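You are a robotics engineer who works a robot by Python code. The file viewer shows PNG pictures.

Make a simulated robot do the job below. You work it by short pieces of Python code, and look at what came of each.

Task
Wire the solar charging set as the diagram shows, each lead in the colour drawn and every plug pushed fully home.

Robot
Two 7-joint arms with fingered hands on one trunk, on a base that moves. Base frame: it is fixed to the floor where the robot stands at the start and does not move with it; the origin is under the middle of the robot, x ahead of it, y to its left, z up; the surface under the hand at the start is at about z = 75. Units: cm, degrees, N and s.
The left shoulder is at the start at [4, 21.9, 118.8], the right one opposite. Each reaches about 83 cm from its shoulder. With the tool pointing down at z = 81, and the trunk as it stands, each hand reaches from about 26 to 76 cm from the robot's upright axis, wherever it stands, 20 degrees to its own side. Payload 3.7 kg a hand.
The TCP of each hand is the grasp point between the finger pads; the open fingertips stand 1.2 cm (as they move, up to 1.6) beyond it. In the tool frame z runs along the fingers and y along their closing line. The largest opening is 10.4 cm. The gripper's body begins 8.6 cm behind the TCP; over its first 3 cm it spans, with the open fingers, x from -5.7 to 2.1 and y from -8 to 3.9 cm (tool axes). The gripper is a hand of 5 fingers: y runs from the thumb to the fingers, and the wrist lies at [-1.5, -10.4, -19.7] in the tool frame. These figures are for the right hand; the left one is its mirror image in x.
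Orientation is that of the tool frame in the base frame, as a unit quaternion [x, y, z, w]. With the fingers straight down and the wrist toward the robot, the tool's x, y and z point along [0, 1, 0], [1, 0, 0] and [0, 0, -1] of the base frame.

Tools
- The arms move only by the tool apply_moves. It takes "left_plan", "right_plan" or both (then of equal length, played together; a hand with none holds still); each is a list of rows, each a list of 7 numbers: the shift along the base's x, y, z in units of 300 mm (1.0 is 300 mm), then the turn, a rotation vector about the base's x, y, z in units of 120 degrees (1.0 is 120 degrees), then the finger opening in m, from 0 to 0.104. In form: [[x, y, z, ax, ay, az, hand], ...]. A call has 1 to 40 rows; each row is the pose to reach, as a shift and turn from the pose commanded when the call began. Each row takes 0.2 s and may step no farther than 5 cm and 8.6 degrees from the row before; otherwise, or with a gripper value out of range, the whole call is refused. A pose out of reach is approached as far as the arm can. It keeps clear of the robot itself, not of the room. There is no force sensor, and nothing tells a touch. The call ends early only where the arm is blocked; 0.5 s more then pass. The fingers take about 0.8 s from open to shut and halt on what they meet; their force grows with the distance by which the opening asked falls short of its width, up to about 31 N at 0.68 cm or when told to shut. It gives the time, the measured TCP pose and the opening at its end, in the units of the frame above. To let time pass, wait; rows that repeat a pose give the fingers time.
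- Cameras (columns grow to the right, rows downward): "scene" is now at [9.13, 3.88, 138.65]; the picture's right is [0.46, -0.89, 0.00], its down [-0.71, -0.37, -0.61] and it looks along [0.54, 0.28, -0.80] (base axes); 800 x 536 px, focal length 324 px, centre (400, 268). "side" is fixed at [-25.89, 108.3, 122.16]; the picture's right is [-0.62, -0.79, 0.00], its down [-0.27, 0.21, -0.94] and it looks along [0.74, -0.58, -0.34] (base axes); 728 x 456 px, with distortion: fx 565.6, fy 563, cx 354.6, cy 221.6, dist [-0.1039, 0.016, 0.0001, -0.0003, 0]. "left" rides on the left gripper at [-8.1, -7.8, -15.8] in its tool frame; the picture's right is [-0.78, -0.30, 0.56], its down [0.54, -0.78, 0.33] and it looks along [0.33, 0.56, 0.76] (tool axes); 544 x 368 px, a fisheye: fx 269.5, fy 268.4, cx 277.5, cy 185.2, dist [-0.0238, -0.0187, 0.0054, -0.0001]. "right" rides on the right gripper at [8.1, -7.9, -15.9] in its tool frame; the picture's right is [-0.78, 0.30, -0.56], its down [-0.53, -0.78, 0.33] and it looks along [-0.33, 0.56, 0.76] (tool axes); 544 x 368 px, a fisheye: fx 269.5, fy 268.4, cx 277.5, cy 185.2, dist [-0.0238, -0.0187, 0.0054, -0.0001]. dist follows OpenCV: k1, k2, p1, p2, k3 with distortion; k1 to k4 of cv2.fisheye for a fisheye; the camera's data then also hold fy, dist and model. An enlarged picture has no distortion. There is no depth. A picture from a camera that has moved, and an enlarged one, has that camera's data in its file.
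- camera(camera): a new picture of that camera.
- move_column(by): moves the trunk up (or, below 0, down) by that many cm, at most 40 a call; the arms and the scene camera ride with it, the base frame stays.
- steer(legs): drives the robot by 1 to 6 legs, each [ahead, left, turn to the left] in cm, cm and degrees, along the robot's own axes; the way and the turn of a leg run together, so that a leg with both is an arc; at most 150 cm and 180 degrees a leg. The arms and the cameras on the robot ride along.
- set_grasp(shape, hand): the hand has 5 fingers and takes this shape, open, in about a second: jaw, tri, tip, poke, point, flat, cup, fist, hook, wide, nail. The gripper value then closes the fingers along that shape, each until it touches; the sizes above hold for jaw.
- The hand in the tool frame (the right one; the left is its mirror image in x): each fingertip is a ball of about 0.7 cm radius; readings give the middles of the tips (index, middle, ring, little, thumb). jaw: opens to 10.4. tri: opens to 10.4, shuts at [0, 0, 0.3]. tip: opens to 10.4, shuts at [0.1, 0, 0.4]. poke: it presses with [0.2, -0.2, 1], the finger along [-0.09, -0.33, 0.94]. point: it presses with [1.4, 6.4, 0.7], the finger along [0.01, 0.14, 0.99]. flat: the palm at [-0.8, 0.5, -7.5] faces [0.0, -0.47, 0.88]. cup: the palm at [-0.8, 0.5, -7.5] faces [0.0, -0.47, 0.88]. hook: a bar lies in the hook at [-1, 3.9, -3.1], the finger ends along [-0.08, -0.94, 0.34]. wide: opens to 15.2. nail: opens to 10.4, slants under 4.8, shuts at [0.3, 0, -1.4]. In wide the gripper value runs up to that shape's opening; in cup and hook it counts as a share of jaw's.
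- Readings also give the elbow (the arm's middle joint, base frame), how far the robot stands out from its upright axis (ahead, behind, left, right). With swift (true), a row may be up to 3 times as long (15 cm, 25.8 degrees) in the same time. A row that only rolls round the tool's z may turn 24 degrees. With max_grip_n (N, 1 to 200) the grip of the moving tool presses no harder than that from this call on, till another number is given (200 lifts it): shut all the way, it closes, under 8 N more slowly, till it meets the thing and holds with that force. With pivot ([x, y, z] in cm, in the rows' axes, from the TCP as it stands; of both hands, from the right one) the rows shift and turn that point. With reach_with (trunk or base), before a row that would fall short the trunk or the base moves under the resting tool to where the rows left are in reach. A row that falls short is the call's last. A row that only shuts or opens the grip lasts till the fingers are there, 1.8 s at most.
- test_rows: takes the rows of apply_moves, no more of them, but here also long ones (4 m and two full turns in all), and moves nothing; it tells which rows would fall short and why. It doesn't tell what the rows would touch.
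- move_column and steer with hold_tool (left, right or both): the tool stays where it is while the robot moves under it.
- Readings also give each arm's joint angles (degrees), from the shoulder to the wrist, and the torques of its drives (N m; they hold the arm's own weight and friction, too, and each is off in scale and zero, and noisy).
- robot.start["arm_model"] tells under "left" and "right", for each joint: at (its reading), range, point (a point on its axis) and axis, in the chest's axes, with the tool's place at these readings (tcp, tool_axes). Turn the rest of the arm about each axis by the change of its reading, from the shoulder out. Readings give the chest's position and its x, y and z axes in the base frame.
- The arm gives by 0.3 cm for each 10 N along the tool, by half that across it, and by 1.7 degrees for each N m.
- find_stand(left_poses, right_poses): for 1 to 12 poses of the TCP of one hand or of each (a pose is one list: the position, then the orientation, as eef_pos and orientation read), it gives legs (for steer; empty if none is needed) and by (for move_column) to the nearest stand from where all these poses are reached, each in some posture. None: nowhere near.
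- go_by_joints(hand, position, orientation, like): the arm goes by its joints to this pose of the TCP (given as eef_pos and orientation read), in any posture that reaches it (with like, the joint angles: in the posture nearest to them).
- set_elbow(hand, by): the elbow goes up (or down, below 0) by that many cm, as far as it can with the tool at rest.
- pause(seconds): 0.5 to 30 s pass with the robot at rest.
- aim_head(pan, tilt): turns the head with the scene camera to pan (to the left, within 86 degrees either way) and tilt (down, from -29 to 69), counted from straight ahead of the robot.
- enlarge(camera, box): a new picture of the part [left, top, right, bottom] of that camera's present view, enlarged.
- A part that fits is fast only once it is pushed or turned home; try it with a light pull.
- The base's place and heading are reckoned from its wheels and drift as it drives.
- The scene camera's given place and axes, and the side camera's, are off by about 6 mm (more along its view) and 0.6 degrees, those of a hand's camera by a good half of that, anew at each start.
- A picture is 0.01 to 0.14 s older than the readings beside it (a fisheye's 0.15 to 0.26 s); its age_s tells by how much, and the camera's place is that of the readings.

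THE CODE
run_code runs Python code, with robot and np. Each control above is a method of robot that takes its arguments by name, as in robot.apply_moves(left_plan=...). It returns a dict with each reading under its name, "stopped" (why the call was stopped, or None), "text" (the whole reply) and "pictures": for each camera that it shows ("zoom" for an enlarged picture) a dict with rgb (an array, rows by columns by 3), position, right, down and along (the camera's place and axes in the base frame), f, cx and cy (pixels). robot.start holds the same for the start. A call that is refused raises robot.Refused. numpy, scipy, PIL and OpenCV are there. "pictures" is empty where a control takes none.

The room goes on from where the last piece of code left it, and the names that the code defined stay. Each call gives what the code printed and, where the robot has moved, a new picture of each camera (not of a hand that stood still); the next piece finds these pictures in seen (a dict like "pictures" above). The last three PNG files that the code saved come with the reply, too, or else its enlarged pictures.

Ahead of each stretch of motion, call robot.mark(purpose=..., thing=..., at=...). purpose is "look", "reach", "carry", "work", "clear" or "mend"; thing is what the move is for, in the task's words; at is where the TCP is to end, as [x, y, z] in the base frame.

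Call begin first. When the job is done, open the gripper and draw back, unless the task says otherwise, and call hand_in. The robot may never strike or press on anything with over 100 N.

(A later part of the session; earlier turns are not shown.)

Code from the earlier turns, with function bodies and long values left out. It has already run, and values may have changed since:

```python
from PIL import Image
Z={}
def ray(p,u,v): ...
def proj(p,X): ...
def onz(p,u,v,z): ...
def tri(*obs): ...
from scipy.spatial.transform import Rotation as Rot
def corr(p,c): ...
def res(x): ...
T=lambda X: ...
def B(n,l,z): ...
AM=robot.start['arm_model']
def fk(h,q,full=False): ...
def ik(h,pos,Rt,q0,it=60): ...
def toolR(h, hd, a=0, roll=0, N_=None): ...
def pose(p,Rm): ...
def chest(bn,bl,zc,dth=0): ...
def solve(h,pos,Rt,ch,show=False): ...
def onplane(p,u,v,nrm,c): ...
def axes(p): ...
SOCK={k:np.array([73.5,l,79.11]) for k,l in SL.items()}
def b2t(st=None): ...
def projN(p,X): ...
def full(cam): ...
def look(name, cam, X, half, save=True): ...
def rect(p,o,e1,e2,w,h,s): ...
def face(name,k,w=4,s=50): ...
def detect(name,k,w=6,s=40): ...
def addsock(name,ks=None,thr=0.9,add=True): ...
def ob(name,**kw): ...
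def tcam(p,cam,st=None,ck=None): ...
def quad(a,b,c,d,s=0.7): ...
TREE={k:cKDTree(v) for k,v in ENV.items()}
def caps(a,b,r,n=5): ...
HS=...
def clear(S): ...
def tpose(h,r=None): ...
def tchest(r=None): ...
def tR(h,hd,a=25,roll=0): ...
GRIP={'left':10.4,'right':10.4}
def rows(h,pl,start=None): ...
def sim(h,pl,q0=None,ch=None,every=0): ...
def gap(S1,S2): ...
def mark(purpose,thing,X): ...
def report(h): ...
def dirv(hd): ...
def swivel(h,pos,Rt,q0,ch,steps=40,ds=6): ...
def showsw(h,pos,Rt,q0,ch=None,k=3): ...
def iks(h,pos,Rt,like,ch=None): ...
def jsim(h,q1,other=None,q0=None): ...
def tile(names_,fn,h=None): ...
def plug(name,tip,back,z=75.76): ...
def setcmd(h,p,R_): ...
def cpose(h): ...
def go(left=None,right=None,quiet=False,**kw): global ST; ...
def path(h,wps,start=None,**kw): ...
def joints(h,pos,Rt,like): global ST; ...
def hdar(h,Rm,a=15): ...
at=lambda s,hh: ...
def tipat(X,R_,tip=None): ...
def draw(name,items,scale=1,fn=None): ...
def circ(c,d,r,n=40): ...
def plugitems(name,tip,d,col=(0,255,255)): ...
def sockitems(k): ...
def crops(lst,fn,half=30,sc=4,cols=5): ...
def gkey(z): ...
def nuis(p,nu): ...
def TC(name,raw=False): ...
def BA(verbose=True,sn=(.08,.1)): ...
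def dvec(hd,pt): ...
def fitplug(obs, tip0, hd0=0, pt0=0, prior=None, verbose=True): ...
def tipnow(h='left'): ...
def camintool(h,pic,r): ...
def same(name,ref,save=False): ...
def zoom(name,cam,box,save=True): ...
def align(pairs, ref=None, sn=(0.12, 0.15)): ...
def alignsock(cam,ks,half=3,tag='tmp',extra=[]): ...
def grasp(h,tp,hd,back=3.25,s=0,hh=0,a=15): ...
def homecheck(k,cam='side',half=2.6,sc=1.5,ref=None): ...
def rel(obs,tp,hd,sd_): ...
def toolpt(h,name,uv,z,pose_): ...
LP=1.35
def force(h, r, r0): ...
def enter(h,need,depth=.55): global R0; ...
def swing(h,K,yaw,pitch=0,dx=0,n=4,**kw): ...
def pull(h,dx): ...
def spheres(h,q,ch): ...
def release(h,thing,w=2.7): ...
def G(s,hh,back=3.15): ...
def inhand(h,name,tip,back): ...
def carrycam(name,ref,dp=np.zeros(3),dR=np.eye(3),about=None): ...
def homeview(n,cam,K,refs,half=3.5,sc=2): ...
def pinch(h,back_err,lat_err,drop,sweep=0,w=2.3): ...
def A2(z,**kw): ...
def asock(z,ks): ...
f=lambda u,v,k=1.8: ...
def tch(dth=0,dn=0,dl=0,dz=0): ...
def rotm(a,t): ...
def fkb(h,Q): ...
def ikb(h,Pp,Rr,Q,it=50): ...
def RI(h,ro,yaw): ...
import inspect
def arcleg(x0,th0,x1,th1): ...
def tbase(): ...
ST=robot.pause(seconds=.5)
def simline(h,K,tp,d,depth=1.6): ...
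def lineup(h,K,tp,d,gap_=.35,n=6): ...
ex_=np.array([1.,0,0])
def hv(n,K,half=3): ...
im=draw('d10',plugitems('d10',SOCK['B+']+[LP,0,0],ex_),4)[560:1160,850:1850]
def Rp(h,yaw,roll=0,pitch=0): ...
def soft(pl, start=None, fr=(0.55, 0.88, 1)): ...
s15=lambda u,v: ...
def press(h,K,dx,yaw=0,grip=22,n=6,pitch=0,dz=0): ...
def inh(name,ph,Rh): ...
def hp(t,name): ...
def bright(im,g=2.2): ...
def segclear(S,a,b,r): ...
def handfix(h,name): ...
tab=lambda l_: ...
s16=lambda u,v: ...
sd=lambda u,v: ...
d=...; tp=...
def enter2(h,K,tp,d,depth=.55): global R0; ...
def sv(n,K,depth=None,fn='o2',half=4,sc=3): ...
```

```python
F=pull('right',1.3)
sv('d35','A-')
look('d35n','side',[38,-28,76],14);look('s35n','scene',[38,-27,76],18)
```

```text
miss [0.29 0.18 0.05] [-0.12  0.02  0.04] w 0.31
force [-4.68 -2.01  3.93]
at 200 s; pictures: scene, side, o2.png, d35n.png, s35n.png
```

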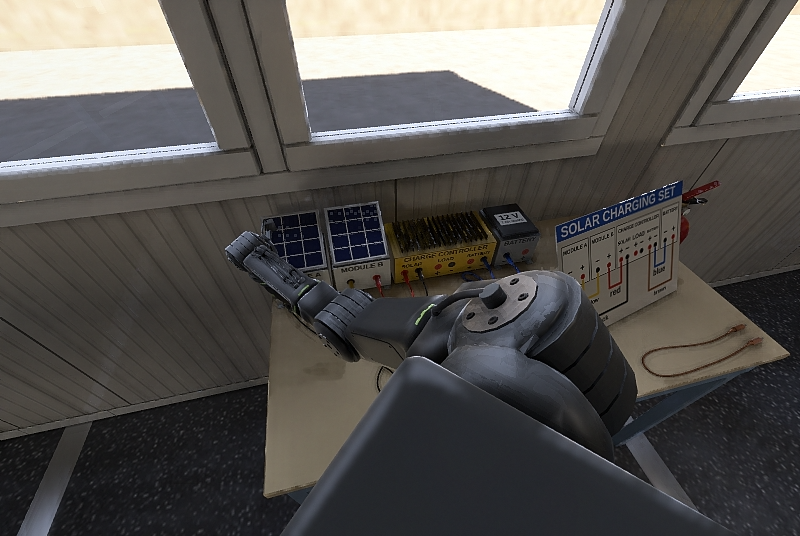

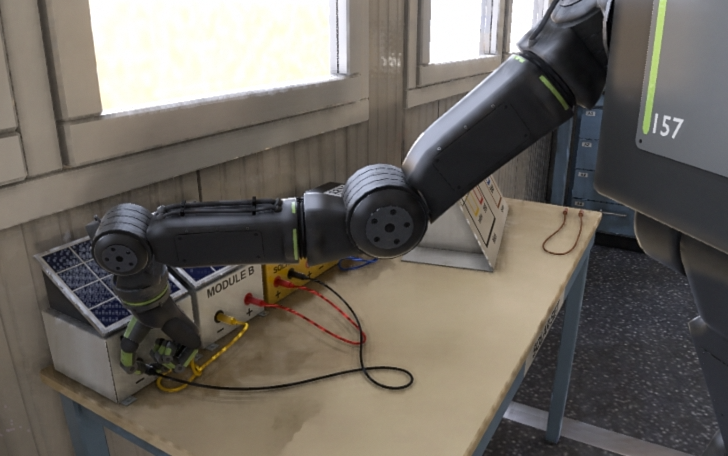

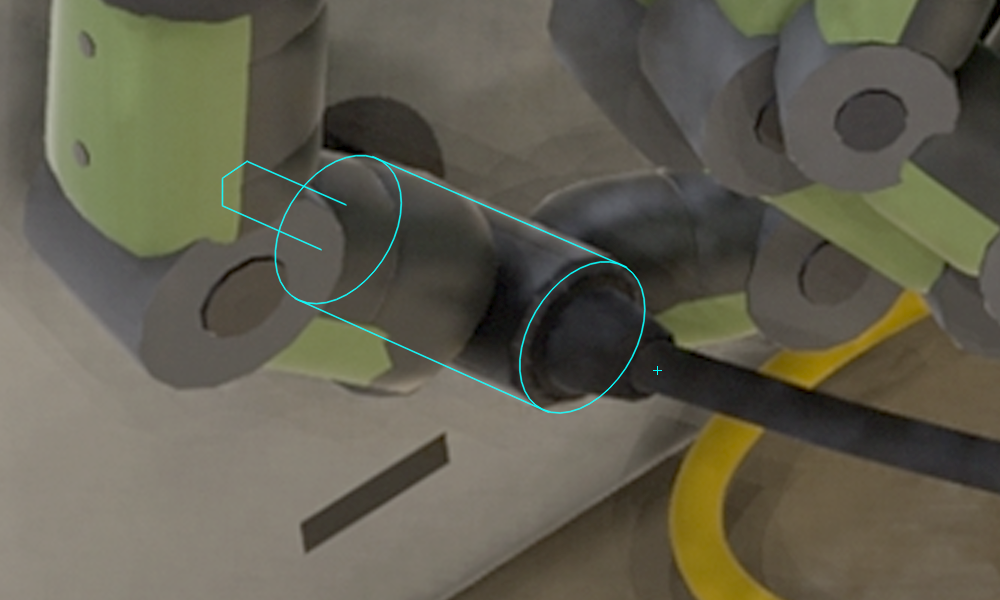

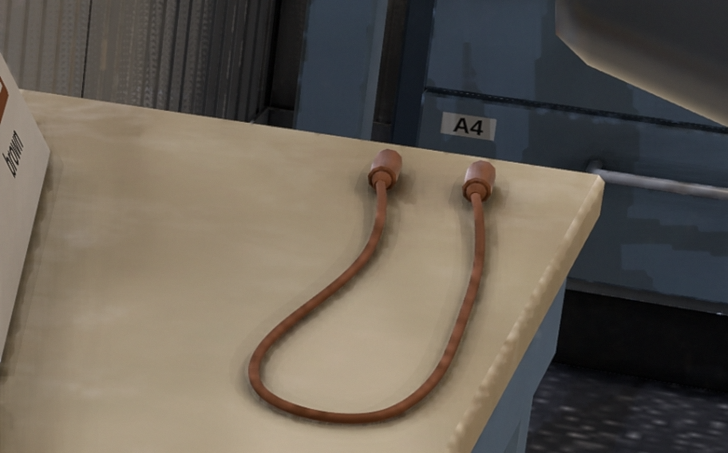

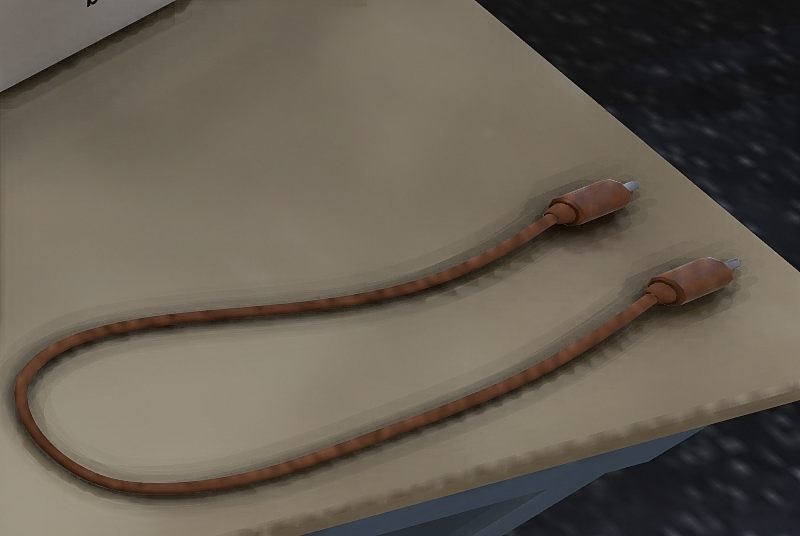

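```python
n1,hn1=plug('s35n',(639,185),(552,214));n2,hn2=plug('s35n',(741,262),(655,293))
print(tri((TC('s35n'),552,214),(TC('d35n'),382,183)),tri((TC('s35n'),655,293),(TC('d35n'),477,196)))
cp=[onz(TC('s35n'),u,v,75.35) for u,v in((552,214),(480,260),(400,290),(300,306),(180,318),(80,338),(35,365),(21,400),(40,445),(90,478),(160,490),(240,480),(350,447),(480,397),(580,345),(655,293))]
print(np.array(cp).round(1)[:,:2].tolist(),np.linalg.norm(np.diff(cp,axis=0),axis=1).sum())
print('table edge',[onz(TC('s35n'),u,v,75.13).round(1) for u,v in((478,0),(800,275),(800,398),(280,535))])
print(HS);print({k_:(t_.data.shape,t_.data.min(0),t_.data.max(0)) for k_,t_ in TREE.items()})
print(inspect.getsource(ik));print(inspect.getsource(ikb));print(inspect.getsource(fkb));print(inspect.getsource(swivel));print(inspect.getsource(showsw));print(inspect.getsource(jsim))
D=TREE['stand'].data
import matplotlib
```

```text
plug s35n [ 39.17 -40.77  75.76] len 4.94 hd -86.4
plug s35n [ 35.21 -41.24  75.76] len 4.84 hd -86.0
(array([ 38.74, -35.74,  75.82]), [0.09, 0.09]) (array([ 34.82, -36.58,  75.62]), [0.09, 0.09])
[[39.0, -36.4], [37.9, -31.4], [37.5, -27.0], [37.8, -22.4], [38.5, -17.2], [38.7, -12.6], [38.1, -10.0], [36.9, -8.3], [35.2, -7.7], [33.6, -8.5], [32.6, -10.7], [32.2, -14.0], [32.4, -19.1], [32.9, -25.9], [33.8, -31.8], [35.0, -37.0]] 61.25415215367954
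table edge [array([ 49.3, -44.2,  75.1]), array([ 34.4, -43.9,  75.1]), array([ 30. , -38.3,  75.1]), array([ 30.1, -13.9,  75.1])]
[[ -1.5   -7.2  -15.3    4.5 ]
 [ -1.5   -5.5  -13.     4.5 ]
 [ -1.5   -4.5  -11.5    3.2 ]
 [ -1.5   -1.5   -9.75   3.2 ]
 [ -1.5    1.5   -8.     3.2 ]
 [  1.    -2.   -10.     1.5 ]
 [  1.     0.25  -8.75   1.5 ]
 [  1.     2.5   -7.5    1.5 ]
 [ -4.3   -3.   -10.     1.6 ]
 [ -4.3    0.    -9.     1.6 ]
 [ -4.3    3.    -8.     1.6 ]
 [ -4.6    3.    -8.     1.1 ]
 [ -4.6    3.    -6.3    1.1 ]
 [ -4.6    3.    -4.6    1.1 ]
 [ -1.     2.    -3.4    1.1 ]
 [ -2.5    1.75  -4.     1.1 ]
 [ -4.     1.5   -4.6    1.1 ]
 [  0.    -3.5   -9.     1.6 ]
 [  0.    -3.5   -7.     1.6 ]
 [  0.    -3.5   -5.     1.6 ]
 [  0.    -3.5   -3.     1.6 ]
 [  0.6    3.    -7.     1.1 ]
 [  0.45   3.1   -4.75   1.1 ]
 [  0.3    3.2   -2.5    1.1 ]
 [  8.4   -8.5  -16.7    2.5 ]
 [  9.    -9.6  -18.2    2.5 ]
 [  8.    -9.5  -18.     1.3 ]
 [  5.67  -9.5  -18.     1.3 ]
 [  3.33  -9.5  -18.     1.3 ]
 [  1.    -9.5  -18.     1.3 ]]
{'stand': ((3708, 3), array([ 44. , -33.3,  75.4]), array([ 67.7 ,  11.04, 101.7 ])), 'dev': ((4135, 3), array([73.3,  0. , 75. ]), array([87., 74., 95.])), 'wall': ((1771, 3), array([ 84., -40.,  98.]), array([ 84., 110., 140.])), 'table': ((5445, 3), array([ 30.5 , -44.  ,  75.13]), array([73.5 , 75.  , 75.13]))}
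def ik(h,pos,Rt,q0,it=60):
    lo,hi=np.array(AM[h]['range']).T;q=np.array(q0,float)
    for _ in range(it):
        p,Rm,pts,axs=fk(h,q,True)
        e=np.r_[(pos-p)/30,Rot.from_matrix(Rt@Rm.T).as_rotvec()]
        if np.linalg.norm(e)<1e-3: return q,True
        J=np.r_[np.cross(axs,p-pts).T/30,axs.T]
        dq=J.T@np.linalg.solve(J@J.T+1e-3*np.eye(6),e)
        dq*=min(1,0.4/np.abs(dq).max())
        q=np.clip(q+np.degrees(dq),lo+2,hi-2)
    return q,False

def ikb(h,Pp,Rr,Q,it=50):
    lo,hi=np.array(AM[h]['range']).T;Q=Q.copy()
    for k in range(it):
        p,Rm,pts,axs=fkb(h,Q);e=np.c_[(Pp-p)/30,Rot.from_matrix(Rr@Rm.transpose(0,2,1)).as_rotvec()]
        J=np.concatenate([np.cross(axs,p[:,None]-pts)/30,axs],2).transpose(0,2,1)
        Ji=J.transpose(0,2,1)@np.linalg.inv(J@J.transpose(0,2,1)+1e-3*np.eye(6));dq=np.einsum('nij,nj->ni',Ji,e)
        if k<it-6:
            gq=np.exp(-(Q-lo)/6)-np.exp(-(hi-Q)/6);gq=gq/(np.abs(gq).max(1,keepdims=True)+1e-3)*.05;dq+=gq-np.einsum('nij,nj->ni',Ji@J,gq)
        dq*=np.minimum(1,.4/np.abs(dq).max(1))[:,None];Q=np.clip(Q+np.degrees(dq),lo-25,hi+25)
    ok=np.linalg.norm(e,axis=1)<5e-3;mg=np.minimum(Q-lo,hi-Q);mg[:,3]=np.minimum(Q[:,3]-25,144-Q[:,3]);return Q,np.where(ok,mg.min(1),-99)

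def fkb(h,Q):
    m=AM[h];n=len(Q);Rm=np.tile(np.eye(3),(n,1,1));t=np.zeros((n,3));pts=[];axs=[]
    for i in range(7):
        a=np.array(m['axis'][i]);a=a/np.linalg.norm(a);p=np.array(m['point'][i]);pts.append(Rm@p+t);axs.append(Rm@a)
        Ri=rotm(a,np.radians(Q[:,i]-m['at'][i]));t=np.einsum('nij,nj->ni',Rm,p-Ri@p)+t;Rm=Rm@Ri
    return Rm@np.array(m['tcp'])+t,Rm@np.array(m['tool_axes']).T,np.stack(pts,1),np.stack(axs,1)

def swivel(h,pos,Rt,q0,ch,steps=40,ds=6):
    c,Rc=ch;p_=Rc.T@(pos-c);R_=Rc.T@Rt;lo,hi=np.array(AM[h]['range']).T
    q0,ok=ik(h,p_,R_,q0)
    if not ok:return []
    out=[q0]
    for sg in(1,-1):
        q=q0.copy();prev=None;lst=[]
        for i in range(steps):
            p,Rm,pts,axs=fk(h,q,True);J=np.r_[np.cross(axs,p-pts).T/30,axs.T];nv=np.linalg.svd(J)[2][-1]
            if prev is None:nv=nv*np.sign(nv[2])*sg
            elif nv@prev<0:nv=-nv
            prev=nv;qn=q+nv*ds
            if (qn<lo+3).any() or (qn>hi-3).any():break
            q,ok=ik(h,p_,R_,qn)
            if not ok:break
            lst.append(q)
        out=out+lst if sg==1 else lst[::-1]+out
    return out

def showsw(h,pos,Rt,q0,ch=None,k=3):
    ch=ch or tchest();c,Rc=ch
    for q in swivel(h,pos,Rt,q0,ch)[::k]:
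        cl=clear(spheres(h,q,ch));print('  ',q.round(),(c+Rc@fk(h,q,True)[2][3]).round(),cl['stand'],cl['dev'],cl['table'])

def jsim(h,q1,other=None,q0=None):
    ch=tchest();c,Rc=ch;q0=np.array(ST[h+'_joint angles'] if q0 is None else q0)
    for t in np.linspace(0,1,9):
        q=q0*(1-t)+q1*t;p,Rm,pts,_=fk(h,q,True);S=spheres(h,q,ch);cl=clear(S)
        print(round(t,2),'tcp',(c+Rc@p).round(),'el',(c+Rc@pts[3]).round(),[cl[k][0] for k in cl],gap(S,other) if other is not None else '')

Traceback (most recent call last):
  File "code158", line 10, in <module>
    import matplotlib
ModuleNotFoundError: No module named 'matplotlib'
at 200 s; pictures: none, as the robot has not moved
```

```python
D=TREE['stand'].data
card=np.abs((D-[44,7.9,75.4])@(lambda v:v/np.linalg.norm(v))(np.cross([8.9,-41.2,0],[14.65,3.1,26.3])))<.6
rib=D[~card];print(len(rib));
for z_ in(76,80,85,90,95,100):
    s_=rib[np.abs(rib[:,2]-z_)<.6]
    if len(s_):
        s1=s_[s_[:,1]>-10];print(z_,s1[s1[:,0].argmax()].round(1) if len(s1) else None,s_[s_[:,0].argmax()].round(1))
print([k_ for k_ in Z if Z[k_]['cam']=='right'])
items=[(np.array([x_]),(0,255,0)) for x_ in rib[::7]]
im=draw('r10r',items,1.5)
look('d35s','side',[56,5,85],22,False)
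Image.fromarray(im).save('o1.png');draw('d35s',items,1.5,'o2')
```

```text
719
76 [63.5  3.6 75.4] [63.5  3.6 75.4]
80 [62.   3.3 79.6] [62.   3.3 79.6]
85 [60.3  2.9 84.5] [60.3  2.9 84.5]
90 [58.4  2.5 89.9] [58.4  2.5 89.9]
Traceback (most recent call last):
  File "code159", line 9, in <module>
    print([k_ for k_ in Z if Z[k_]['cam']=='right'])
                             ~~~~~^^^^^^^
KeyError: 'cam'
at 200 s; pictures: none, as the robot has not moved
```

```python
items=[(np.array([x_]),(0,255,0)) for x_ in rib[::5] if x_[1]>-10]
im=draw('r10r',items,1.5);Image.fromarray(im).save('o1.png')
draw('d18f',items,1,'o2')
print([k_ for k_ in Z if Z[k_].get('cam')=='right'][-60:])
# the last full right picture that shows the stand's back is not stored; use the side camera
look('d35s','side',[56,5,85],22,False);draw('d35s',items,1.5,'o3');
```

```text
['e1r', 'tmprightB+1', 'tmprightS+1', 'e2r', 'f1r', 'f1r2', 'f3r', 'g1r', 'g2r', 'h1r', 'h3r', 'r2a', 'r2b', 'r2p', 'r2h', 'tmprightS-', 'tmprightL+', 'tmprightL-', 'tmprightC+', 'r2g', 'r3', 'r3p', 'r3q', 'r4', 'r4p', 'r5', 'r5y', 'r6', 'r7', 'r7y', 'r7p', 'r10r', 'r11', 'r11b', 'r11c', 'r11t', 'r12', 'r13', 'r13p', 'r14', 'r14p', 'r14y', 'r15', 'r16', 'r20', 'r21', 'r22', 'r22p', 'r23p', 'r24', 'r25', 'r28', 'r29', 'r30', 'r30p', 'r31p', 'r31y', 'r31f', 'r32', 'r33']
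at 200 s; pictures: o1.png, o2.png, o3.png
```

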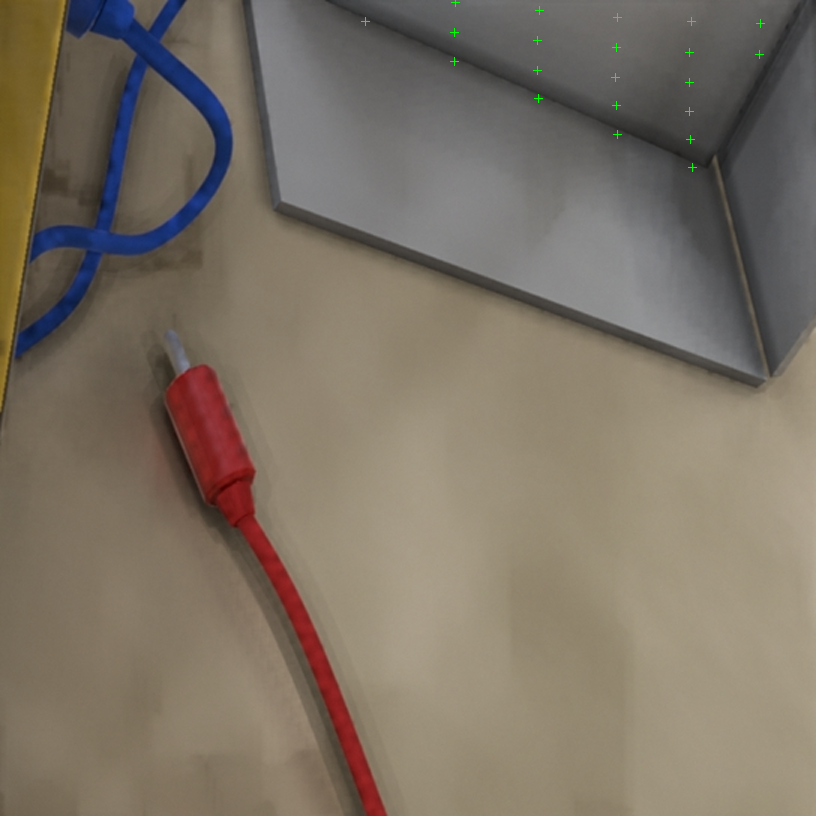

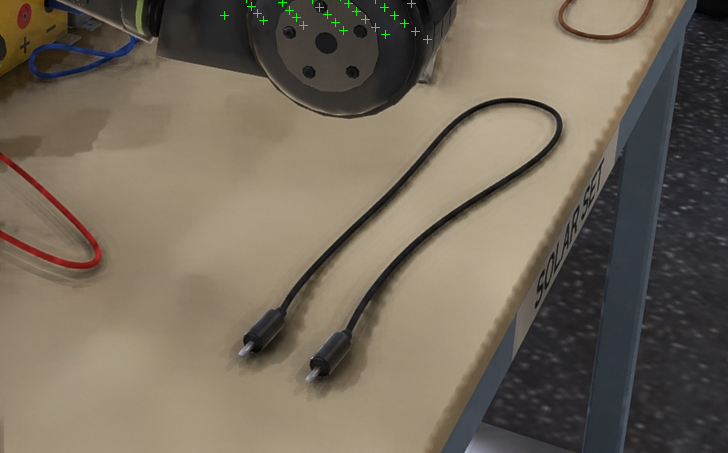

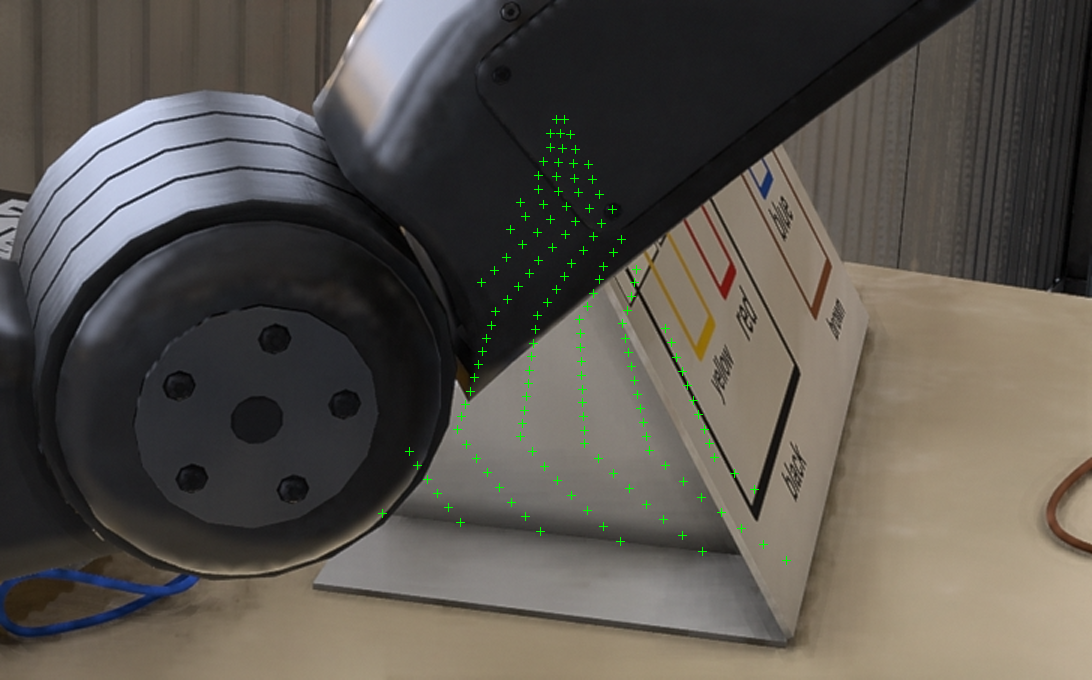

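```python
def mkch(n_,l_,th,z_): return np.array([n_,l_,z_]),Rot.from_euler('z',th,degrees=True).as_matrix()
lo_,hi_=np.array(AM['right']['range']).T
def marg(q):
    m=np.minimum(q-lo_,hi_-q);m[3]=min(q[3]-25,144-q[3]);return m.min()
TIPr=np.array([3.4,-.4,-.45])
def evalpose(ch,p_,R_,q0):
    out=[]
    for q in swivel('right',p_,R_,q0,ch,steps=20,ds=9):
        S=spheres('right',q,ch);cl=clear(S);out.append((cl['stand'],marg(q),q,(ch[0]+ch[1]@fk('right',q,True)[2][3]),cl))
    return out
qref=np.array([17,26,49,59,-32,-100,130.])
for ro in(-8,-15,-22):
    Rt_=RI('right',ro,-4);pt_=tipat(SOCK['T+']-[1.0,0,0],Rt_,TIPr)
    hs=HS[:,:3]@Rt_.T+pt_;dd=TREE['stand'].query(hs)[0]-HS[:,3];print('roll',ro,'hand only',dd.min().round(1),dd.argmin(),dd[:5].round(1), 'T- plug',segclear(np.c_[hs,HS[:,3]],SOCK['T-'],SOCK['T-']-[6,0,0],.6))
    for b in((5.3,55.9,44,123),(5.3,55.9,44,116),(12,50,25,121),(20,52,0,121),(22,45,0,121),(22,40,0,119),(18,50,-15,121),(12,40,20,121)):
        ch=mkch(*b);o_=evalpose(ch,pt_,Rt_,qref)
        o_=[x_ for x_ in o_ if x_[1]>7]
        if o_:
            x_=max(o_,key=lambda x_:min(x_[0][0],4)+min(x_[1],15)*.1);print('   ',b,x_[0],round(x_[1]),x_[2].round(),x_[3].round(),len(o_))
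        else:print('   ',b,'none')
```

```text
roll -8 hand only 1.3 9 [5.9 4.8 5.1 2.9 2.2] T- plug (0.5, 20)
    (5.3, 55.9, 44, 123) (1.3, 9) 22 [ -3.  84. -62.  56.  59. -44. 150.] [ 46.  21. 118.] 40
    (5.3, 55.9, 44, 116) (1.3, 9) 32 [-34.  52.  45.  69.  12. -75. 108.] [ 35.  18. 100.] 30
    (12, 50, 25, 121) (1.3, 9) 32 [  2.  29.  26.  80. -20. -83.  97.] [34. 18. 94.] 41
    (20, 52, 0, 121) (1.3, 9) 31 [ 17.  24.  -4.  79. -22. -84.  98.] [34. 17. 94.] 30
    (22, 45, 0, 121) (1.3, 9) 28 [ 12.  10.   2.  89. -36. -87.  92.] [34. 17. 91.] 27
    (22, 40, 0, 119) (1.3, 9) 24 [ 13.   2.   2.  93. -44. -91.  89.] [35. 17. 89.] 26
    (18, 50, -15, 121) (1.3, 9) 32 [ 36.  10. -22.  57. -26. -78. 101.] [34. 18. 97.] 27
    (12, 40, 20, 121) (1.3, 9) 28 [ 14.  12.  20.  83. -39. -87.  94.] [34. 17. 91.] 35
roll -15 hand only 1.3 10 [6.8 5.5 5.6 3.2 2.1] T- plug (0.2, 20)
    (5.3, 55.9, 44, 123) (1.3, 10) 17 [  7.  81. -72.  56.  51. -51. 155.] [ 46.  21. 116.] 41
    (5.3, 55.9, 44, 116) (1.3, 10) 19 [-47.  62.  31.  69.  20. -74. 127.] [ 37.  16. 105.] 31
    (12, 50, 25, 121) (1.3, 10) 28 [ -2.  41.   7.  79. -13. -87. 114.] [35. 13. 97.] 41
    (20, 52, 0, 121) (1.3, 10) 27 [ 20.  34. -24.  78. -15. -88. 113.] [35. 13. 97.] 30
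    (22, 45, 0, 121) (1.3, 10) 23 [ 13.  18. -12.  87. -34. -92. 104.] [34. 13. 92.] 27
    (22, 40, 0, 119) (1.3, 10) 18 [ 13.  11. -11.  91. -42. -97.  99.] [35. 12. 89.] 18
    (18, 50, -15, 121) (1.3, 35) 30 [ 48.  21. -62.  55.  -2. -84. 122.] [ 36.  12. 101.] 27
    (12, 40, 20, 121) (1.3, 10) 23 [ 12.  20.   6.  81. -36. -92. 105.] [35. 13. 92.] 31
roll -22 hand only 1.1 10 [7.8 6.2 6.1 3.6 2.2] T- plug (0.1, 20)
    (5.3, 55.9, 44, 123) (1.1, 10) 16 [  1.  77. -60.  54.  41. -60. 156.] [ 45.  21. 114.] 41
    (5.3, 55.9, 44, 116) (1.1, 10) 19 [-47.  67.  21.  69.  20. -76. 136.] [ 39.  16. 107.] 32
    (12, 50, 25, 121) (1.1, 10) 24 [  1.  52. -14.  77.  -5. -91. 129.] [ 37.  10. 101.] 41
    (20, 52, 0, 121) (1.1, 10) 22 [ 29.  41. -47.  75.  -9. -93. 126.] [ 37.  10. 100.] 30
    (22, 45, 0, 121) (1.1, 10) 17 [ 16.  25. -26.  84. -31. -98. 113.] [36. 10. 94.] 26
    (22, 40, 0, 119) (1.1, 10) 15 [  15.   14.  -19.   88.  -44. -100.  105.] [35. 11. 90.] 11
    (18, 50, -15, 121) (1.1, 10) 19 [  73.   15. -128.   51.   43.  -77.  150.] [ 43.  13. 111.] 27
    (12, 40, 20, 121) (1.1, 10) 19 [ 13.  24.  -3.  77. -37. -96. 111.] [35. 11. 93.] 31
at 200 s; pictures: none, as the robot has not moved
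```

```python
def armclear(q,ch):
    S=spheres('right',q,ch);dd=TREE['stand'].query(S[:,:3])[0]-S[:,3];return dd[30:].min().round(1),dd[:30].min().round(1),(S[30:,2]-S[30:,3]).min().round(1)
Rn=tR('right',-86,15);pn=grasp('right',n1,-86,back=3.3)[0]
pn2=grasp('right',np.array([37.5,-28,75.76]),-92,back=3.3)[0];Rn2=tR('right',-92,15)
for b in((12,50,25,121),(12,45,25,119),(12,40,25,117),(14,40,25,113),(12,35,25,117),(12,30,25,119),(12,25,25,119),(8,45,40,117),(8,35,40,117)):
    ch=mkch(*b);print(b,'shoulder',(ch[0]+ch[1]@[4,-21.9,0]).round())
    for nm,p_,R_ in(('T0',tipat(SOCK['T+']-[.6,0,0],RI('right',-4,-3),TIPr),RI('right',-4,-3)),('T-12',tipat(SOCK['T+']-[.6,0,0],RI('right',-12,-3),TIPr),RI('right',-12,-3)),('C',tipat(SOCK['C+']+[1.5,0,0],RI('right',-15,-8),TIPr),RI('right',-15,-8)),('N1',pn,Rn),('N2',pn2,Rn2)):
        qs=[q for q in swivel('right',p_,R_,qref,ch,steps=14,ds=10) if marg(q)>8]
        if not qs:print('   ',nm,'none');continue
        if nm[0]=='T':q=max(qs,key=lambda q:min(armclear(q,ch)[0],4.5)+min(marg(q),20)*.05)
        else:q=max(qs,key=marg)
        print('   ',nm,q.round(),round(marg(q)),armclear(q,ch),(ch[0]+ch[1]@fk('right',q,True)[2][3]).round())
```

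```text
(12, 50, 25, 121) shoulder [ 25.  32. 121.]
    T0 [ 11.  19.  42.  80. -30. -76.  80.] 39 (np.float64(2.1), np.float64(1.5), np.float64(85.8)) [36. 24. 92.]
    T-12 [ 10.  18.  38.  79. -38. -74.  86.] 41 (np.float64(4.1), np.float64(1.7), np.float64(85.4)) [35. 24. 92.]
    C [ 20.   5.  21.  76. -56. -89. 103.] 26 (np.float64(19.5), np.float64(14.7), np.float64(85.6)) [37. 34. 92.]
    N1 none
    N2 none
(12, 45, 25, 119) shoulder [ 25.  27. 119.]
    T0 [ 12.  14.  38.  87. -34. -83.  80.] 32 (np.float64(2.0), np.float64(1.5), np.float64(83.3)) [36. 22. 90.]
    T-12 [ 14.  10.  38.  86. -46. -78.  82.] 33 (np.float64(4.0), np.float64(1.7), np.float64(83.0)) [36. 24. 89.]
    C [ 23.  -2.  22.  77. -65. -91. 101.] 21 (np.float64(18.8), np.float64(14.7), np.float64(84.0)) [38. 33. 91.]
    N1 none
    N2 [ 10.  39.  96.  49. -53. -91. 118.] 24 (np.float64(3.6), np.float64(6.4), np.float64(87.2)) [37.  9. 96.]
(12, 40, 25, 117) shoulder [ 25.  22. 117.]
    T0 [ 17.   7.  38.  93. -42. -86.  77.] 29 (np.float64(2.1), np.float64(1.5), np.float64(81.0)) [36. 22. 87.]
    T-12 [ 18.   3.  38.  91. -54. -80.  79.] 26 (np.float64(4.0), np.float64(1.7), np.float64(80.8)) [36. 24. 87.]
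    C [ 26.  -6.  18.  77. -68. -96. 102.] 17 (np.float64(16.1), np.float64(14.7), np.float64(82.8)) [38. 30. 90.]
    N1 none
    N2 [ 36.  33. 112.  70. -84. -78. 104.] 35 (np.float64(1.5), np.float64(6.4), np.float64(87.2)) [46. 11. 96.]
(14, 40, 25, 113) shoulder [ 27.  22. 113.]
    T0 [ 15.   7.  37. 103. -41. -93.  72.] 22 (np.float64(2.0), np.float64(1.5), np.float64(76.9)) [38. 21. 83.]
    T-12 [ 13.   7.  33. 101. -48. -91.  76.] 24 (np.float64(3.9), np.float64(1.7), np.float64(76.6)) [37. 21. 83.]
    C [  25.   -8.   17.   88.  -70. -100.   94.] 15 (np.float64(15.8), np.float64(14.7), np.float64(78.4)) [39. 31. 85.]
    N1 none
    N2 none
(12, 35, 25, 117) shoulder [ 25.  17. 117.]
    T0 [ 20.  -2.  38.  94. -51. -85.  77.] 21 (np.float64(2.1), np.float64(1.5), np.float64(81.0)) [36. 22. 88.]
    T-12 [ 21.  -6.  39.  92. -62. -79.  80.] 17 (np.float64(4.0), np.float64(1.7), np.float64(81.1)) [36. 24. 88.]
    C [ 30.  -9.  15.  71. -71. -99. 107.] 14 (np.float64(13.9), np.float64(14.7), np.float64(83.8)) [38. 28. 91.]
    N1 [-43.  61.  33.  45.  50. -88. 152.] 20 (np.float64(5.9), np.float64(7.9), np.float64(87.5)) [ 29. -13. 105.]
    N2 none
(12, 30, 25, 119) shoulder [ 25.  12. 119.]
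    T0 [ 27. -14.  45.  92. -64. -76.  79.] 9 (np.float64(2.1), np.float64(1.5), np.float64(84.5)) [36. 24. 92.]
    T-12 [ 25. -14.  41.  88. -72. -75.  85.] 9 (np.float64(4.0), np.float64(1.7), np.float64(84.1)) [35. 23. 91.]
    C [  33.   -9.    9.   60.  -67. -102.  117.] 13 (np.float64(10.7), np.float64(14.7), np.float64(86.9)) [40. 24. 94.]
    N1 [ 29.  35. 110.  60. -78. -77. 106.] 35 (np.float64(5.2), np.float64(7.9), np.float64(87.2)) [43. -2. 97.]
    N2 [ 42.  15. 111.  89. -83. -77. 103.] 36 (np.float64(0.7), np.float64(6.4), np.float64(87.2)) [47. 11. 96.]
(12, 25, 25, 119) shoulder [ 25.   7. 119.]
    T0 [ 24. -14.  35.  90. -65. -83.  86.] 9 (np.float64(1.0), np.float64(1.5), np.float64(84.2)) [35. 19. 91.]
    T-12 [ 23. -14.  31.  86. -72. -82.  92.] 9 (np.float64(2.6), np.float64(1.7), np.float64(83.9)) [35. 18. 91.]
    C [  39.  -13.    9.   49.  -68. -103.  124.] 10 (np.float64(8.9), np.float64(14.7), np.float64(86.9)) [41. 22. 96.]
    N1 [ 36.  27. 110.  74. -81. -75. 101.] 37 (np.float64(3.5), np.float64(7.9), np.float64(87.2)) [46. -1. 96.]
    N2 [ 48.   8. 113.  98. -85. -73. 103.] 31 (np.float64(0.5), np.float64(6.4), np.float64(87.2)) [48. 10. 97.]
(8, 45, 40, 117) shoulder [ 25.  31. 117.]
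    T0 [  4.  22.  55.  88. -28. -84.  78.] 31 (np.float64(2.1), np.float64(1.5), np.float64(81.8)) [36. 22. 88.]
    T-12 [  7.  18.  55.  87. -39. -79.  79.] 36 (np.float64(4.0), np.float64(1.7), np.float64(81.3)) [36. 25. 88.]
    C [ 22.   5.  41.  83. -64. -89.  94.] 26 (np.float64(21.0), np.float64(14.7), np.float64(81.7)) [38. 36. 88.]
    N1 none
    N2 [-24.  45. 100.  35. -22. -94. 129.] 10 (np.float64(3.7), np.float64(6.4), np.float64(87.3)) [34.  7. 98.]
(8, 35, 40, 117) shoulder [ 25.  21. 117.]
    T0 [ 17.   8.  54.  94. -45. -85.  76.] 30 (np.float64(2.0), np.float64(1.5), np.float64(80.9)) [37. 22. 87.]
    T-12 [ 14.   7.  49.  93. -52. -83.  81.] 30 (np.float64(4.0), np.float64(1.7), np.float64(80.6)) [36. 22. 87.]
    C [ 28.  -2.  33.  77. -71. -95. 102.] 20 (np.float64(16.6), np.float64(14.7), np.float64(82.9)) [38. 31. 90.]
    N1 none
    N2 [ 17.  33. 118.  73. -69. -89. 106.] 26 (np.float64(2.4), np.float64(6.4), np.float64(84.8)) [42. 10. 92.]
at 200 s; pictures: none, as the robot has not moved
```

```python
def sim2(pl,q0,ch,every=3,bias=0):
    c,Rc=ch;q=np.array(q0,float);worst=(99,);wm=99;out=[]
    for i,(p_,R_,g_) in enumerate(pl):
        if bias:
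            _,_,pts,axs=fk('right',q,True);pp_=fk('right',q,True)[0];J=np.r_[np.cross(axs,pp_-pts).T/30,axs.T];nv=np.linalg.svd(J)[2][-1]
            gq=np.exp(-(q-lo_)/20)-np.exp(-(hi_-q)/20);q=q+nv*np.clip(bias*(gq@nv),-4,4)
        q,ok=ik('right',Rc.T@(p_-c),Rc.T@R_,q);S=spheres('right',q,ch);cl=clear(S);wm=min(wm,marg(q))
        if cl['stand'][0]<worst[0]:worst=cl['stand']+(i,)
        if not ok or i%every==0 or i==len(pl)-1:print('  ',i,ok,p_.round(),q.round(),'el',(c+Rc@fk('right',q,True)[2][3]).round(),cl['stand'],cl['dev'][0],cl['table'][0])
    print('  worst stand',worst,'margin',round(wm));return q
ch0=tchest();DL=-31.5;chP=(ch0[0]+[.5,DL,0],ch0[1])
hn=-85.5;nn1=np.array([39.2,-40.85,75.76])
pgN,RgN=grasp('right',nn1,hn,back=3.35,s=-.4,hh=1.6)
p0,R0_=cpose('right');pr=p0+[.15,0,0];rel_=[(pr,R0_,1.6),(pr,R0_,2.3),(pr,R0_,2.7)]
pride=np.array([36.3,pgN[1]-DL+1.5,81.5]);Rride=Rp('right',-80,0,0)
GRIP['right']=2.7
plA=path('right',[(pr+[-1.5,-.5,3],Rp('right',-6,22,0),2.7),(np.array([62,59,83]),Rp('right',2,14,6),2.7),(np.array([50,36,83]),Rp('right',-16,5,10),2.6),(np.array([39.5,13,82]),Rp('right',-55,2,8),2.6),(pride,Rride,2.5)],start=(pr,R0_),v=4)
print(len(plA))
for bias in(0,15):qA=sim2(plA,ST['right_joint angles'],ch0,bias=bias)
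plB=path('right',[(pgN+[-.3,.2,2],RgN,2.5),(pgN,RgN,2.5)],start=(pride+[.5,DL,0],Rride))
qB=sim2(plB,qA,chP,bias=15)
GRIP['right']=0
pp=pgN-[0,0,1.55];RmC=RI('right',-15,4);pmC=tipat(SOCK['C+']+[-3.2,0,.3],RmC,TIPr)
plC=path('right',[(pp+[0,1,5],Rp('right',-83),0),(np.array([38,-20,84]),Rp('right',-68,0,5),0),(np.array([37.5,0,81]),Rp('right',-36,0,6),0),(np.array([42,17,80]),Rp('right',2,-3,3),0),(np.array([56,22,80.5]),Rp('right',10,-10,2),0),(pmC,RmC,0)],start=(pp,RgN))
print(len(plC))
for bias in(0,15):qC=sim2(plC,qB,chP,bias=bias)
RfC=Rp('right',-8,-15,-4);qD=sim2(path('right',[(tipat(SOCK['C+']+[2.2,0,0],RfC,TIPr),RfC,0)],start=(pmC,RmC)),qC,chP,bias=15)
```

```text
24
   0 True [70. 70. 80.] [  40.    8.   -2.   56.  -11. -100.  142.] el [ 42.  54. 100.] (37.7, 43) 1.7 5.2
   3 False [64. 62. 83.] [  19.   11.   -3.   93.  -17. -113.  134.] el [36. 47. 94.] (32.1, 43) 8.7 8.1
   4 False [62. 59. 83.] [  12.    9.    1.  102.  -24. -113.  127.] el [33. 45. 93.] (31.7, 43) 10.8 8.4
   5 False [60. 55. 83.] [   7.    4.    7.  108.  -31. -113.  123.] el [30. 45. 92.] (32.9, 43) 12.9 8.5
   6 True [58. 52. 83.] [   3.    2.   10.  113.  -34. -113.  121.] el [27. 44. 91.] (33.2, 43) 14.7 8.6
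   9 True [53. 42. 83.] [ -12.    1.   18.  125.  -36. -113.  122.] el [21. 39. 92.] (27.8, 7) 19.5 8.7
   12 True [48. 32. 83.] [ -23.   -2.   30.  131.  -31. -111.  126.] el [16. 35. 93.] (19.0, 23) 24.0 8.7
   15 True [43. 21. 82.] [ -28.   -4.   49.  129.  -23. -111.  129.] el [13. 34. 95.] (12.3, 23) 27.5 8.4
   18 True [39. 11. 82.] [ -29.    1.   67.  116.  -14. -112.  130.] el [15. 31. 95.] (6.9, 20) 28.0 8.0
   21 True [37. -1. 82.] [ -30.   16.   82.   91.   -7. -112.  128.] el [20. 25. 97.] (5.6, 30) 26.0 7.8
   23 True [36. -5. 82.] [ -31.   23.   86.   77.   -6. -110.  128.] el [23. 22. 99.] (5.6, 30) 25.1 7.7
  worst stand (5.5, 30, 22) margin 2
   0 True [70. 70. 80.] [  40.    8.   -1.   56.  -11. -100.  142.] el [ 42.  55. 100.] (37.8, 43) 1.7 5.2
   3 False [64. 62. 83.] [  19.   11.   -2.   93.  -18. -113.  133.] el [36. 47. 94.] (32.3, 43) 8.7 8.1
   4 False [62. 59. 83.] [  12.    8.    2.  102.  -24. -113.  127.] el [33. 45. 93.] (31.8, 43) 10.8 8.4
   6 True [58. 52. 83.] [   3.    2.   10.  113.  -34. -113.  121.] el [27. 44. 91.] (33.2, 43) 14.7 8.6
   9 True [53. 42. 83.] [ -11.   -2.   20.  125.  -38. -110.  119.] el [20. 40. 92.] (27.8, 7) 19.5 8.7
   12 True [48. 32. 83.] [ -20.   -7.   34.  131.  -36. -107.  120.] el [15. 38. 93.] (19.0, 23) 24.0 8.7
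   15 True [43. 21. 82.] [ -22.   -9.   54.  129.  -29. -107.  121.] el [13. 38. 93.] (12.3, 23) 27.5 8.4
   18 True [39. 11. 82.] [ -19.   -2.   74.  116.  -24. -108.  119.] el [17. 35. 93.] (6.9, 20) 28.0 8.0
   21 True [37. -1. 82.] [ -17.   15.   92.   91.  -24. -108.  115.] el [24. 29. 94.] (5.3, 30) 25.7 7.8
   23 True [36. -5. 82.] [ -17.   23.   98.   77.  -27. -106.  114.] el [27. 26. 96.] (5.4, 30) 24.8 7.7
  worst stand (5.3, 30, 21) margin 2
   0 True [ 38. -37.  80.] [ -15.   26.   99.   71.  -29. -104.  116.] el [30. -5. 96.] (9.4, 30) 34.6 6.6
   3 True [ 39. -38.  76.] [-11.  32. 101.  54. -34. -95. 124.] el [33. -6. 98.] (5.8, 30) 33.4 2.1
  worst stand (5.8, 30, 3) margin 11
27
   0 True [ 39. -37.  77.] [-11.  31. 101.  58. -33. -96. 122.] el [33. -6. 97.] (6.2, 30) 33.3 2.8
   3 True [ 39. -31.  82.] [  -9.   18.   95.   89.  -35. -107.  111.] el [29. -0. 94.] (8.8, 30) 30.6 8.4
   6 True [ 38. -20.  84.] [  -5.   -1.   84.  117.  -40. -112.  108.] el [23.  8. 91.] (9.3, 30) 27.3 10.1
   9 True [ 38. -10.  83.] [  -6.  -20.   69.  131.  -44. -104.  109.] el [16. 16. 93.] (9.8, 20) 29.5 8.8
   12 True [38.  0. 81.] [ -28.  -21.   31.  134.  -44. -109.  129.] el [ 8. 10. 96.] (7.9, 20) 29.7 7.1
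   15 True [39. 11. 80.] [ -27.  -20.    7.  129.  -58. -107.  126.] el [ 8. 11. 96.] (7.8, 23) 30.1 6.2
   18 True [44. 18. 80.] [ -19.  -17.   -0.  121.  -62. -106.  116.] el [12. 12. 94.] (6.8, 23) 27.9 5.9
   21 True [54. 22. 80.] [   0.  -10.    5.  105.  -61. -107.  108.] el [22. 16. 92.] (8.4, 4) 18.4 6.0
   24 True [64. 21. 79.] [  15.   -2.   12.   83.  -58. -104.  109.] el [31. 19. 93.] (9.5, 10) 8.7 4.6
   26 True [67. 19. 78.] [  21.    2.   14.   73.  -57. -101.  111.] el [34. 19. 94.] (11.1, 10) 5.1 3.5
  worst stand (6.2, 30, 0) margin 2
   0 True [ 39. -37.  77.] [-11.  31. 101.  58. -34. -96. 122.] el [33. -5. 97.] (6.2, 30) 33.3 2.8
   3 True [ 39. -31.  82.] [  -5.   18.   98.   89.  -39. -105.  108.] el [30.  1. 94.] (8.8, 30) 30.6 8.4
   6 True [ 38. -20.  84.] [   6.   -2.   92.  117.  -49. -104.   99.] el [27. 12. 91.] (9.2, 30) 27.3 10.1
   9 False [ 38. -10.  83.] [  6. -21.  81. 131. -50. -95. 100.] el [20. 20. 93.] (9.7, 20) 29.2 9.9
   10 False [38. -7. 82.] [ -18.  -21.   54.  133.  -41. -108.  119.] el [11. 13. 94.] (9.0, 20) 29.1 8.1
   12 True [38.  0. 81.] [ -28.  -21.   31.  134.  -44. -109.  129.] el [ 8. 10. 96.] (7.9, 20) 29.7 7.1
   15 True [39. 11. 80.] [ -27.  -19.    7.  129.  -57. -108.  126.] el [ 8. 10. 96.] (7.8, 23) 30.1 6.2
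   18 True [44. 18. 80.] [ -19.  -14.   -2.  121.  -60. -108.  117.] el [13. 11. 93.] (6.8, 23) 27.9 5.9
   21 True [54. 22. 80.] [   0.   -9.    4.  105.  -60. -107.  109.] el [22. 16. 92.] (8.4, 4) 18.4 6.0
   24 True [64. 21. 79.] [  16.   -3.   13.   83.  -59. -103.  108.] el [31. 19. 93.] (9.5, 10) 8.7 4.6
   26 True [67. 19. 78.] [  21.    0.   17.   73.  -59. -100.  110.] el [34. 20. 94.] (11.1, 10) 5.1 3.5
  worst stand (6.2, 30, 0) margin 2
   0 True [68. 19. 78.] [  25.    1.   18.   67.  -60. -100.  112.] el [36. 21. 95.] (11.9, 43) 4.0 3.5
   3 True [72. 20. 78.] [ 42.   6.  24.  39. -61. -99. 123.] el [ 43.  24. 101.] (10.2, 43) -0.3 3.4
  worst stand (10.2, 43, 3) margin 14
at 200 s; pictures: none, as the robot has not moved
```

```python
GRIP['right']=2.7
pride=np.array([36.3,pgN[1]-DL+1.5,81.]);Rride=Rp('right',-80,0,6)
plA=path('right',[(pr+[-1.6,-.7,2.8],Rp('right',-1,24,2),2.7),(np.array([63,59,81.5]),Rp('right',10,22,12),2.7),(np.array([52,36,81.5]),Rp('right',-10,14,20),2.6),(np.array([40.5,13,81]),Rp('right',-50,6,18),2.6),(pride,Rride,2.5)],start=(pr,R0_),v=4)
print(len(plA))
for bias in(0,15):qA=sim2(plA,ST['right_joint angles'],ch0,bias=bias)
plB=path('right',[(pgN+[-.3,.2,2],RgN,2.5),(pgN,RgN,2.5)],start=(pride+[.5,DL,0],Rride))
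qB=sim2(plB,qA,chP,bias=15)
GRIP['right']=0
pl_=path('right',[(pp+[0,1,5],Rp('right',-84,0,2),0),(np.array([37.5,-31,88]),Rp('right',-76,2,12),0)],start=(pp,RgN));qC=sim2(pl_,qB,chP,bias=15)
DI=21;chI=(chP[0]+[0,DI,0],chP[1])
plC=path('right',[(np.array([38.5,5,86]),Rp('right',-58,3,18),0),(np.array([45,19,83]),Rp('right',-22,0,16),0),(np.array([57,22,81]),Rp('right',2,-8,8),0),(pmC,RmC,0)],start=(pl_[-1][0]+[0,DI,0],pl_[-1][1]))
print(len(plC))
for bias in(0,15):qD=sim2(plC,qC,chI,bias=bias)
qE=sim2(path('right',[(tipat(SOCK['C+']+[2.2,0,0],RfC,TIPr),RfC,0)],start=(pmC,RmC)),qD,chI,bias=15)
```

```text
24
   0 True [71. 70. 80.] [ 40.   9.  -1.  55.  -9. -97. 141.] el [ 43.  54. 100.] (37.4, 43) 1.3 4.3
   3 True [65. 63. 81.] [  15.   14.   -3.   94.  -10. -102.  134.] el [36. 44. 94.] (29.7, 43) 6.9 6.2
   6 True [60. 53. 82.] [  -7.   18.    3.  116.  -13. -101.  137.] el [29. 34. 93.] (24.9, 43) 12.9 5.9
   9 True [55. 42. 82.] [-26.  17.  11. 127. -17. -99. 144.] el [22. 28. 95.] (26.4, 43) 18.5 5.8
   12 True [50. 32. 81.] [-40.  12.  21. 131. -18. -97. 152.] el [15. 24. 98.] (18.4, 23) 23.2 5.8
   15 True [44. 21. 81.] [-47.   7.  34. 129. -12. -99. 157.] el [ 11.  24. 101.] (11.1, 23) 27.5 5.8
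   18 True [40. 11. 81.] [ -48.    6.   50.  119.   -2. -101.  158.] el [ 11.  23. 101.] (6.7, 20) 30.0 6.0
   21 True [37. -1. 81.] [ -47.   17.   66.   94.   12. -106.  152.] el [ 16.  20. 102.] (6.8, 30) 27.1 7.1
   23 True [36. -5. 81.] [ -46.   23.   70.   80.   15. -106.  150.] el [ 19.  18. 103.] (5.4, 30) 25.5 7.1
  worst stand (5.4, 30, 23) margin 9
   0 True [71. 70. 80.] [ 40.   9.  -1.  55. -10. -97. 140.] el [ 42.  54. 100.] (37.5, 43) 1.3 4.3
   3 True [65. 63. 81.] [  15.   13.   -2.   94.  -11. -102.  132.] el [36. 44. 94.] (30.1, 43) 6.9 6.2
   6 True [60. 53. 82.] [  -7.   16.    5.  116.  -15. -101.  134.] el [28. 35. 93.] (26.0, 43) 12.9 5.9
   9 True [55. 42. 82.] [-25.  12.  14. 127. -20. -97. 138.] el [20. 30. 94.] (26.5, 4) 18.5 5.8
   12 True [50. 32. 81.] [-37.   4.  25. 131. -22. -93. 142.] el [13. 28. 97.] (18.4, 23) 23.2 5.8
   15 True [44. 21. 81.] [-39.  -4.  41. 129. -19. -95. 143.] el [ 9. 30. 98.] (11.1, 23) 27.5 5.8
   18 True [40. 11. 81.] [-36.  -3.  60. 119. -14. -99. 141.] el [11. 30. 97.] (6.7, 20) 30.0 6.0
   21 True [37. -1. 81.] [ -31.   12.   79.   94.   -9. -106.  134.] el [18. 26. 97.] (6.1, 30) 26.4 7.1
   23 True [36. -5. 81.] [ -29.   20.   85.   80.  -11. -106.  132.] el [22. 24. 97.] (4.9, 30) 25.0 7.1
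  worst stand (4.9, 30, 23) margin 8
   0 True [ 38. -37.  80.] [ -26.   24.   86.   73.  -12. -106.  131.] el [25. -8. 98.] (9.1, 30) 33.5 6.2
   3 True [ 39. -38.  76.] [-21.  31.  89.  54. -15. -99. 132.] el [30. -8. 99.] (6.0, 30) 33.3 2.1
  worst stand (6.0, 30, 3) margin 9
   0 True [ 39. -37.  76.] [-20.  30.  89.  56. -17. -99. 132.] el [30. -8. 98.] (5.9, 30) 33.0 2.2
   3 True [ 39. -35.  84.] [ -20.   21.   90.   85.  -22. -110.  124.] el [26. -5. 96.] (9.8, 30) 32.3 9.7
   6 True [ 38. -31.  88.] [ -15.   12.   92.  105.  -30. -112.  115.] el [24. -1. 94.] (12.9, 30) 32.6 12.2
  worst stand (5.9, 30, 0) margin 3
18
   0 True [38. -8. 88.] [ -15.    9.   89.  110.  -30. -111.  115.] el [23. 22. 93.] (8.9, 30) 28.4 12.0
   3 True [38.  2. 86.] [ -13.   -9.   77.  128.  -35. -106.  117.] el [17. 30. 92.] (8.9, 20) 30.7 11.6
   6 True [40. 12. 85.] [-21. -21.  54. 136. -42. -98. 123.] el [10. 33. 94.] (8.7, 20) 30.6 10.0
   9 True [45. 19. 83.] [-25. -20.  36. 133. -46. -92. 120.] el [ 9. 31. 95.] (8.5, 23) 27.0 8.3
   12 True [54. 22. 81.] [-16.  -6.  32. 121. -45. -92. 106.] el [17. 29. 92.] (8.9, 4) 18.4 7.0
   15 True [64. 21. 79.] [ -4.   8.  32.  99. -43. -91.  99.] el [28. 28. 92.] (9.7, 10) 8.7 4.6
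   17 True [67. 19. 78.] [  1.  13.  32.  89. -43. -89.  98.] el [31. 28. 92.] (11.1, 10) 5.1 3.5
  worst stand (7.9, 20, 5) margin 2
   0 True [38. -8. 88.] [ -13.    9.   91.  110.  -32. -110.  113.] el [24. 23. 93.] (8.8, 30) 28.4 11.6
   3 True [38.  2. 86.] [  -4.  -11.   84.  128.  -41. -100.  110.] el [20. 34. 92.] (8.9, 20) 30.5 11.6
   5 False [39.  8. 85.] [-11. -21.  68. 134. -42. -96. 116.] el [14. 36. 93.] (7.7, 20) 31.1 10.7
   6 True [40. 12. 85.] [-21. -21.  54. 136. -42. -98. 123.] el [10. 33. 94.] (8.7, 20) 30.6 10.0
   9 True [45. 19. 83.] [-26. -18.  35. 133. -45. -93. 121.] el [ 9. 30. 95.] (8.5, 23) 27.0 8.3
   12 True [54. 22. 81.] [-18.  -2.  29. 121. -42. -95. 109.] el [18. 27. 92.] (8.9, 4) 18.4 7.0
   15 True [64. 21. 79.] [ -5.  10.  30.  99. -41. -93. 101.] el [28. 27. 92.] (9.7, 10) 8.7 4.6
   17 True [67. 19. 78.] [ -0.  14.  31.  89. -41. -90.  99.] el [31. 27. 93.] (11.1, 10) 5.1 3.5
  worst stand (7.7, 20, 5) margin 2
   0 True [68. 19. 78.] [  4.  15.  31.  84. -42. -91. 100.] el [33. 28. 93.] (12.1, 10) 4.0 3.5
   3 True [72. 20. 78.] [ 19.  19.  32.  65. -47. -93. 105.] el [40. 32. 96.] (15.1, 13) -0.3 3.4
  worst stand (12.1, 10, 0) margin 22
at 200 s; pictures: none, as the robot has not moved
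```

```python
GRIP['right']=0
r_=robot.test_rows(right_plan=rows('right',rel_+plA,cpose('right')));print(r_['text'][:80])
if 'every row is in reach' in r_['text']:
    mark('clear','black lead, second plug',pr+[-1.6,-.7,2.8])
    go(right=rel_+plA[:2],quiet=True)
    mark('reach','brown lead, first plug',pgN-[0,0,1.55])
    go(right=plA[2:])
    Image.fromarray(bright(hv('d36h','A-',4))).save('o1.png')
```

```text
every row is in reach
right fingertips at the last pose, as now bent (base frame
  miss [0.11 0.13 0.04] [-0.13  0.06 -0.11] w 2.69
right t 207.5 tcp [36.4  -4.56 81.  ] hd,pitch (-79.9, 5.7) w 2.49 q [-42.5, 22.9, 72.9, 79.8, 9.7, -106.7, 146.7] elbow [ 19.  20. 102.] tips [0.15, 1.94, -1.39] [0.23, -2.03, -1.56] chest [  5.1   55.62 123.01] {'stand': (5.3, 30), 'dev': (25.4, 30), 'wall': (33.9, 30), 'table': (6.9, 20)}
  miss [ 0.1   0.02 -0.  ] [ 0.32 -0.11  0.15] w 2.49
at 207 s; pictures: scene, right, left, side, o1.png
```

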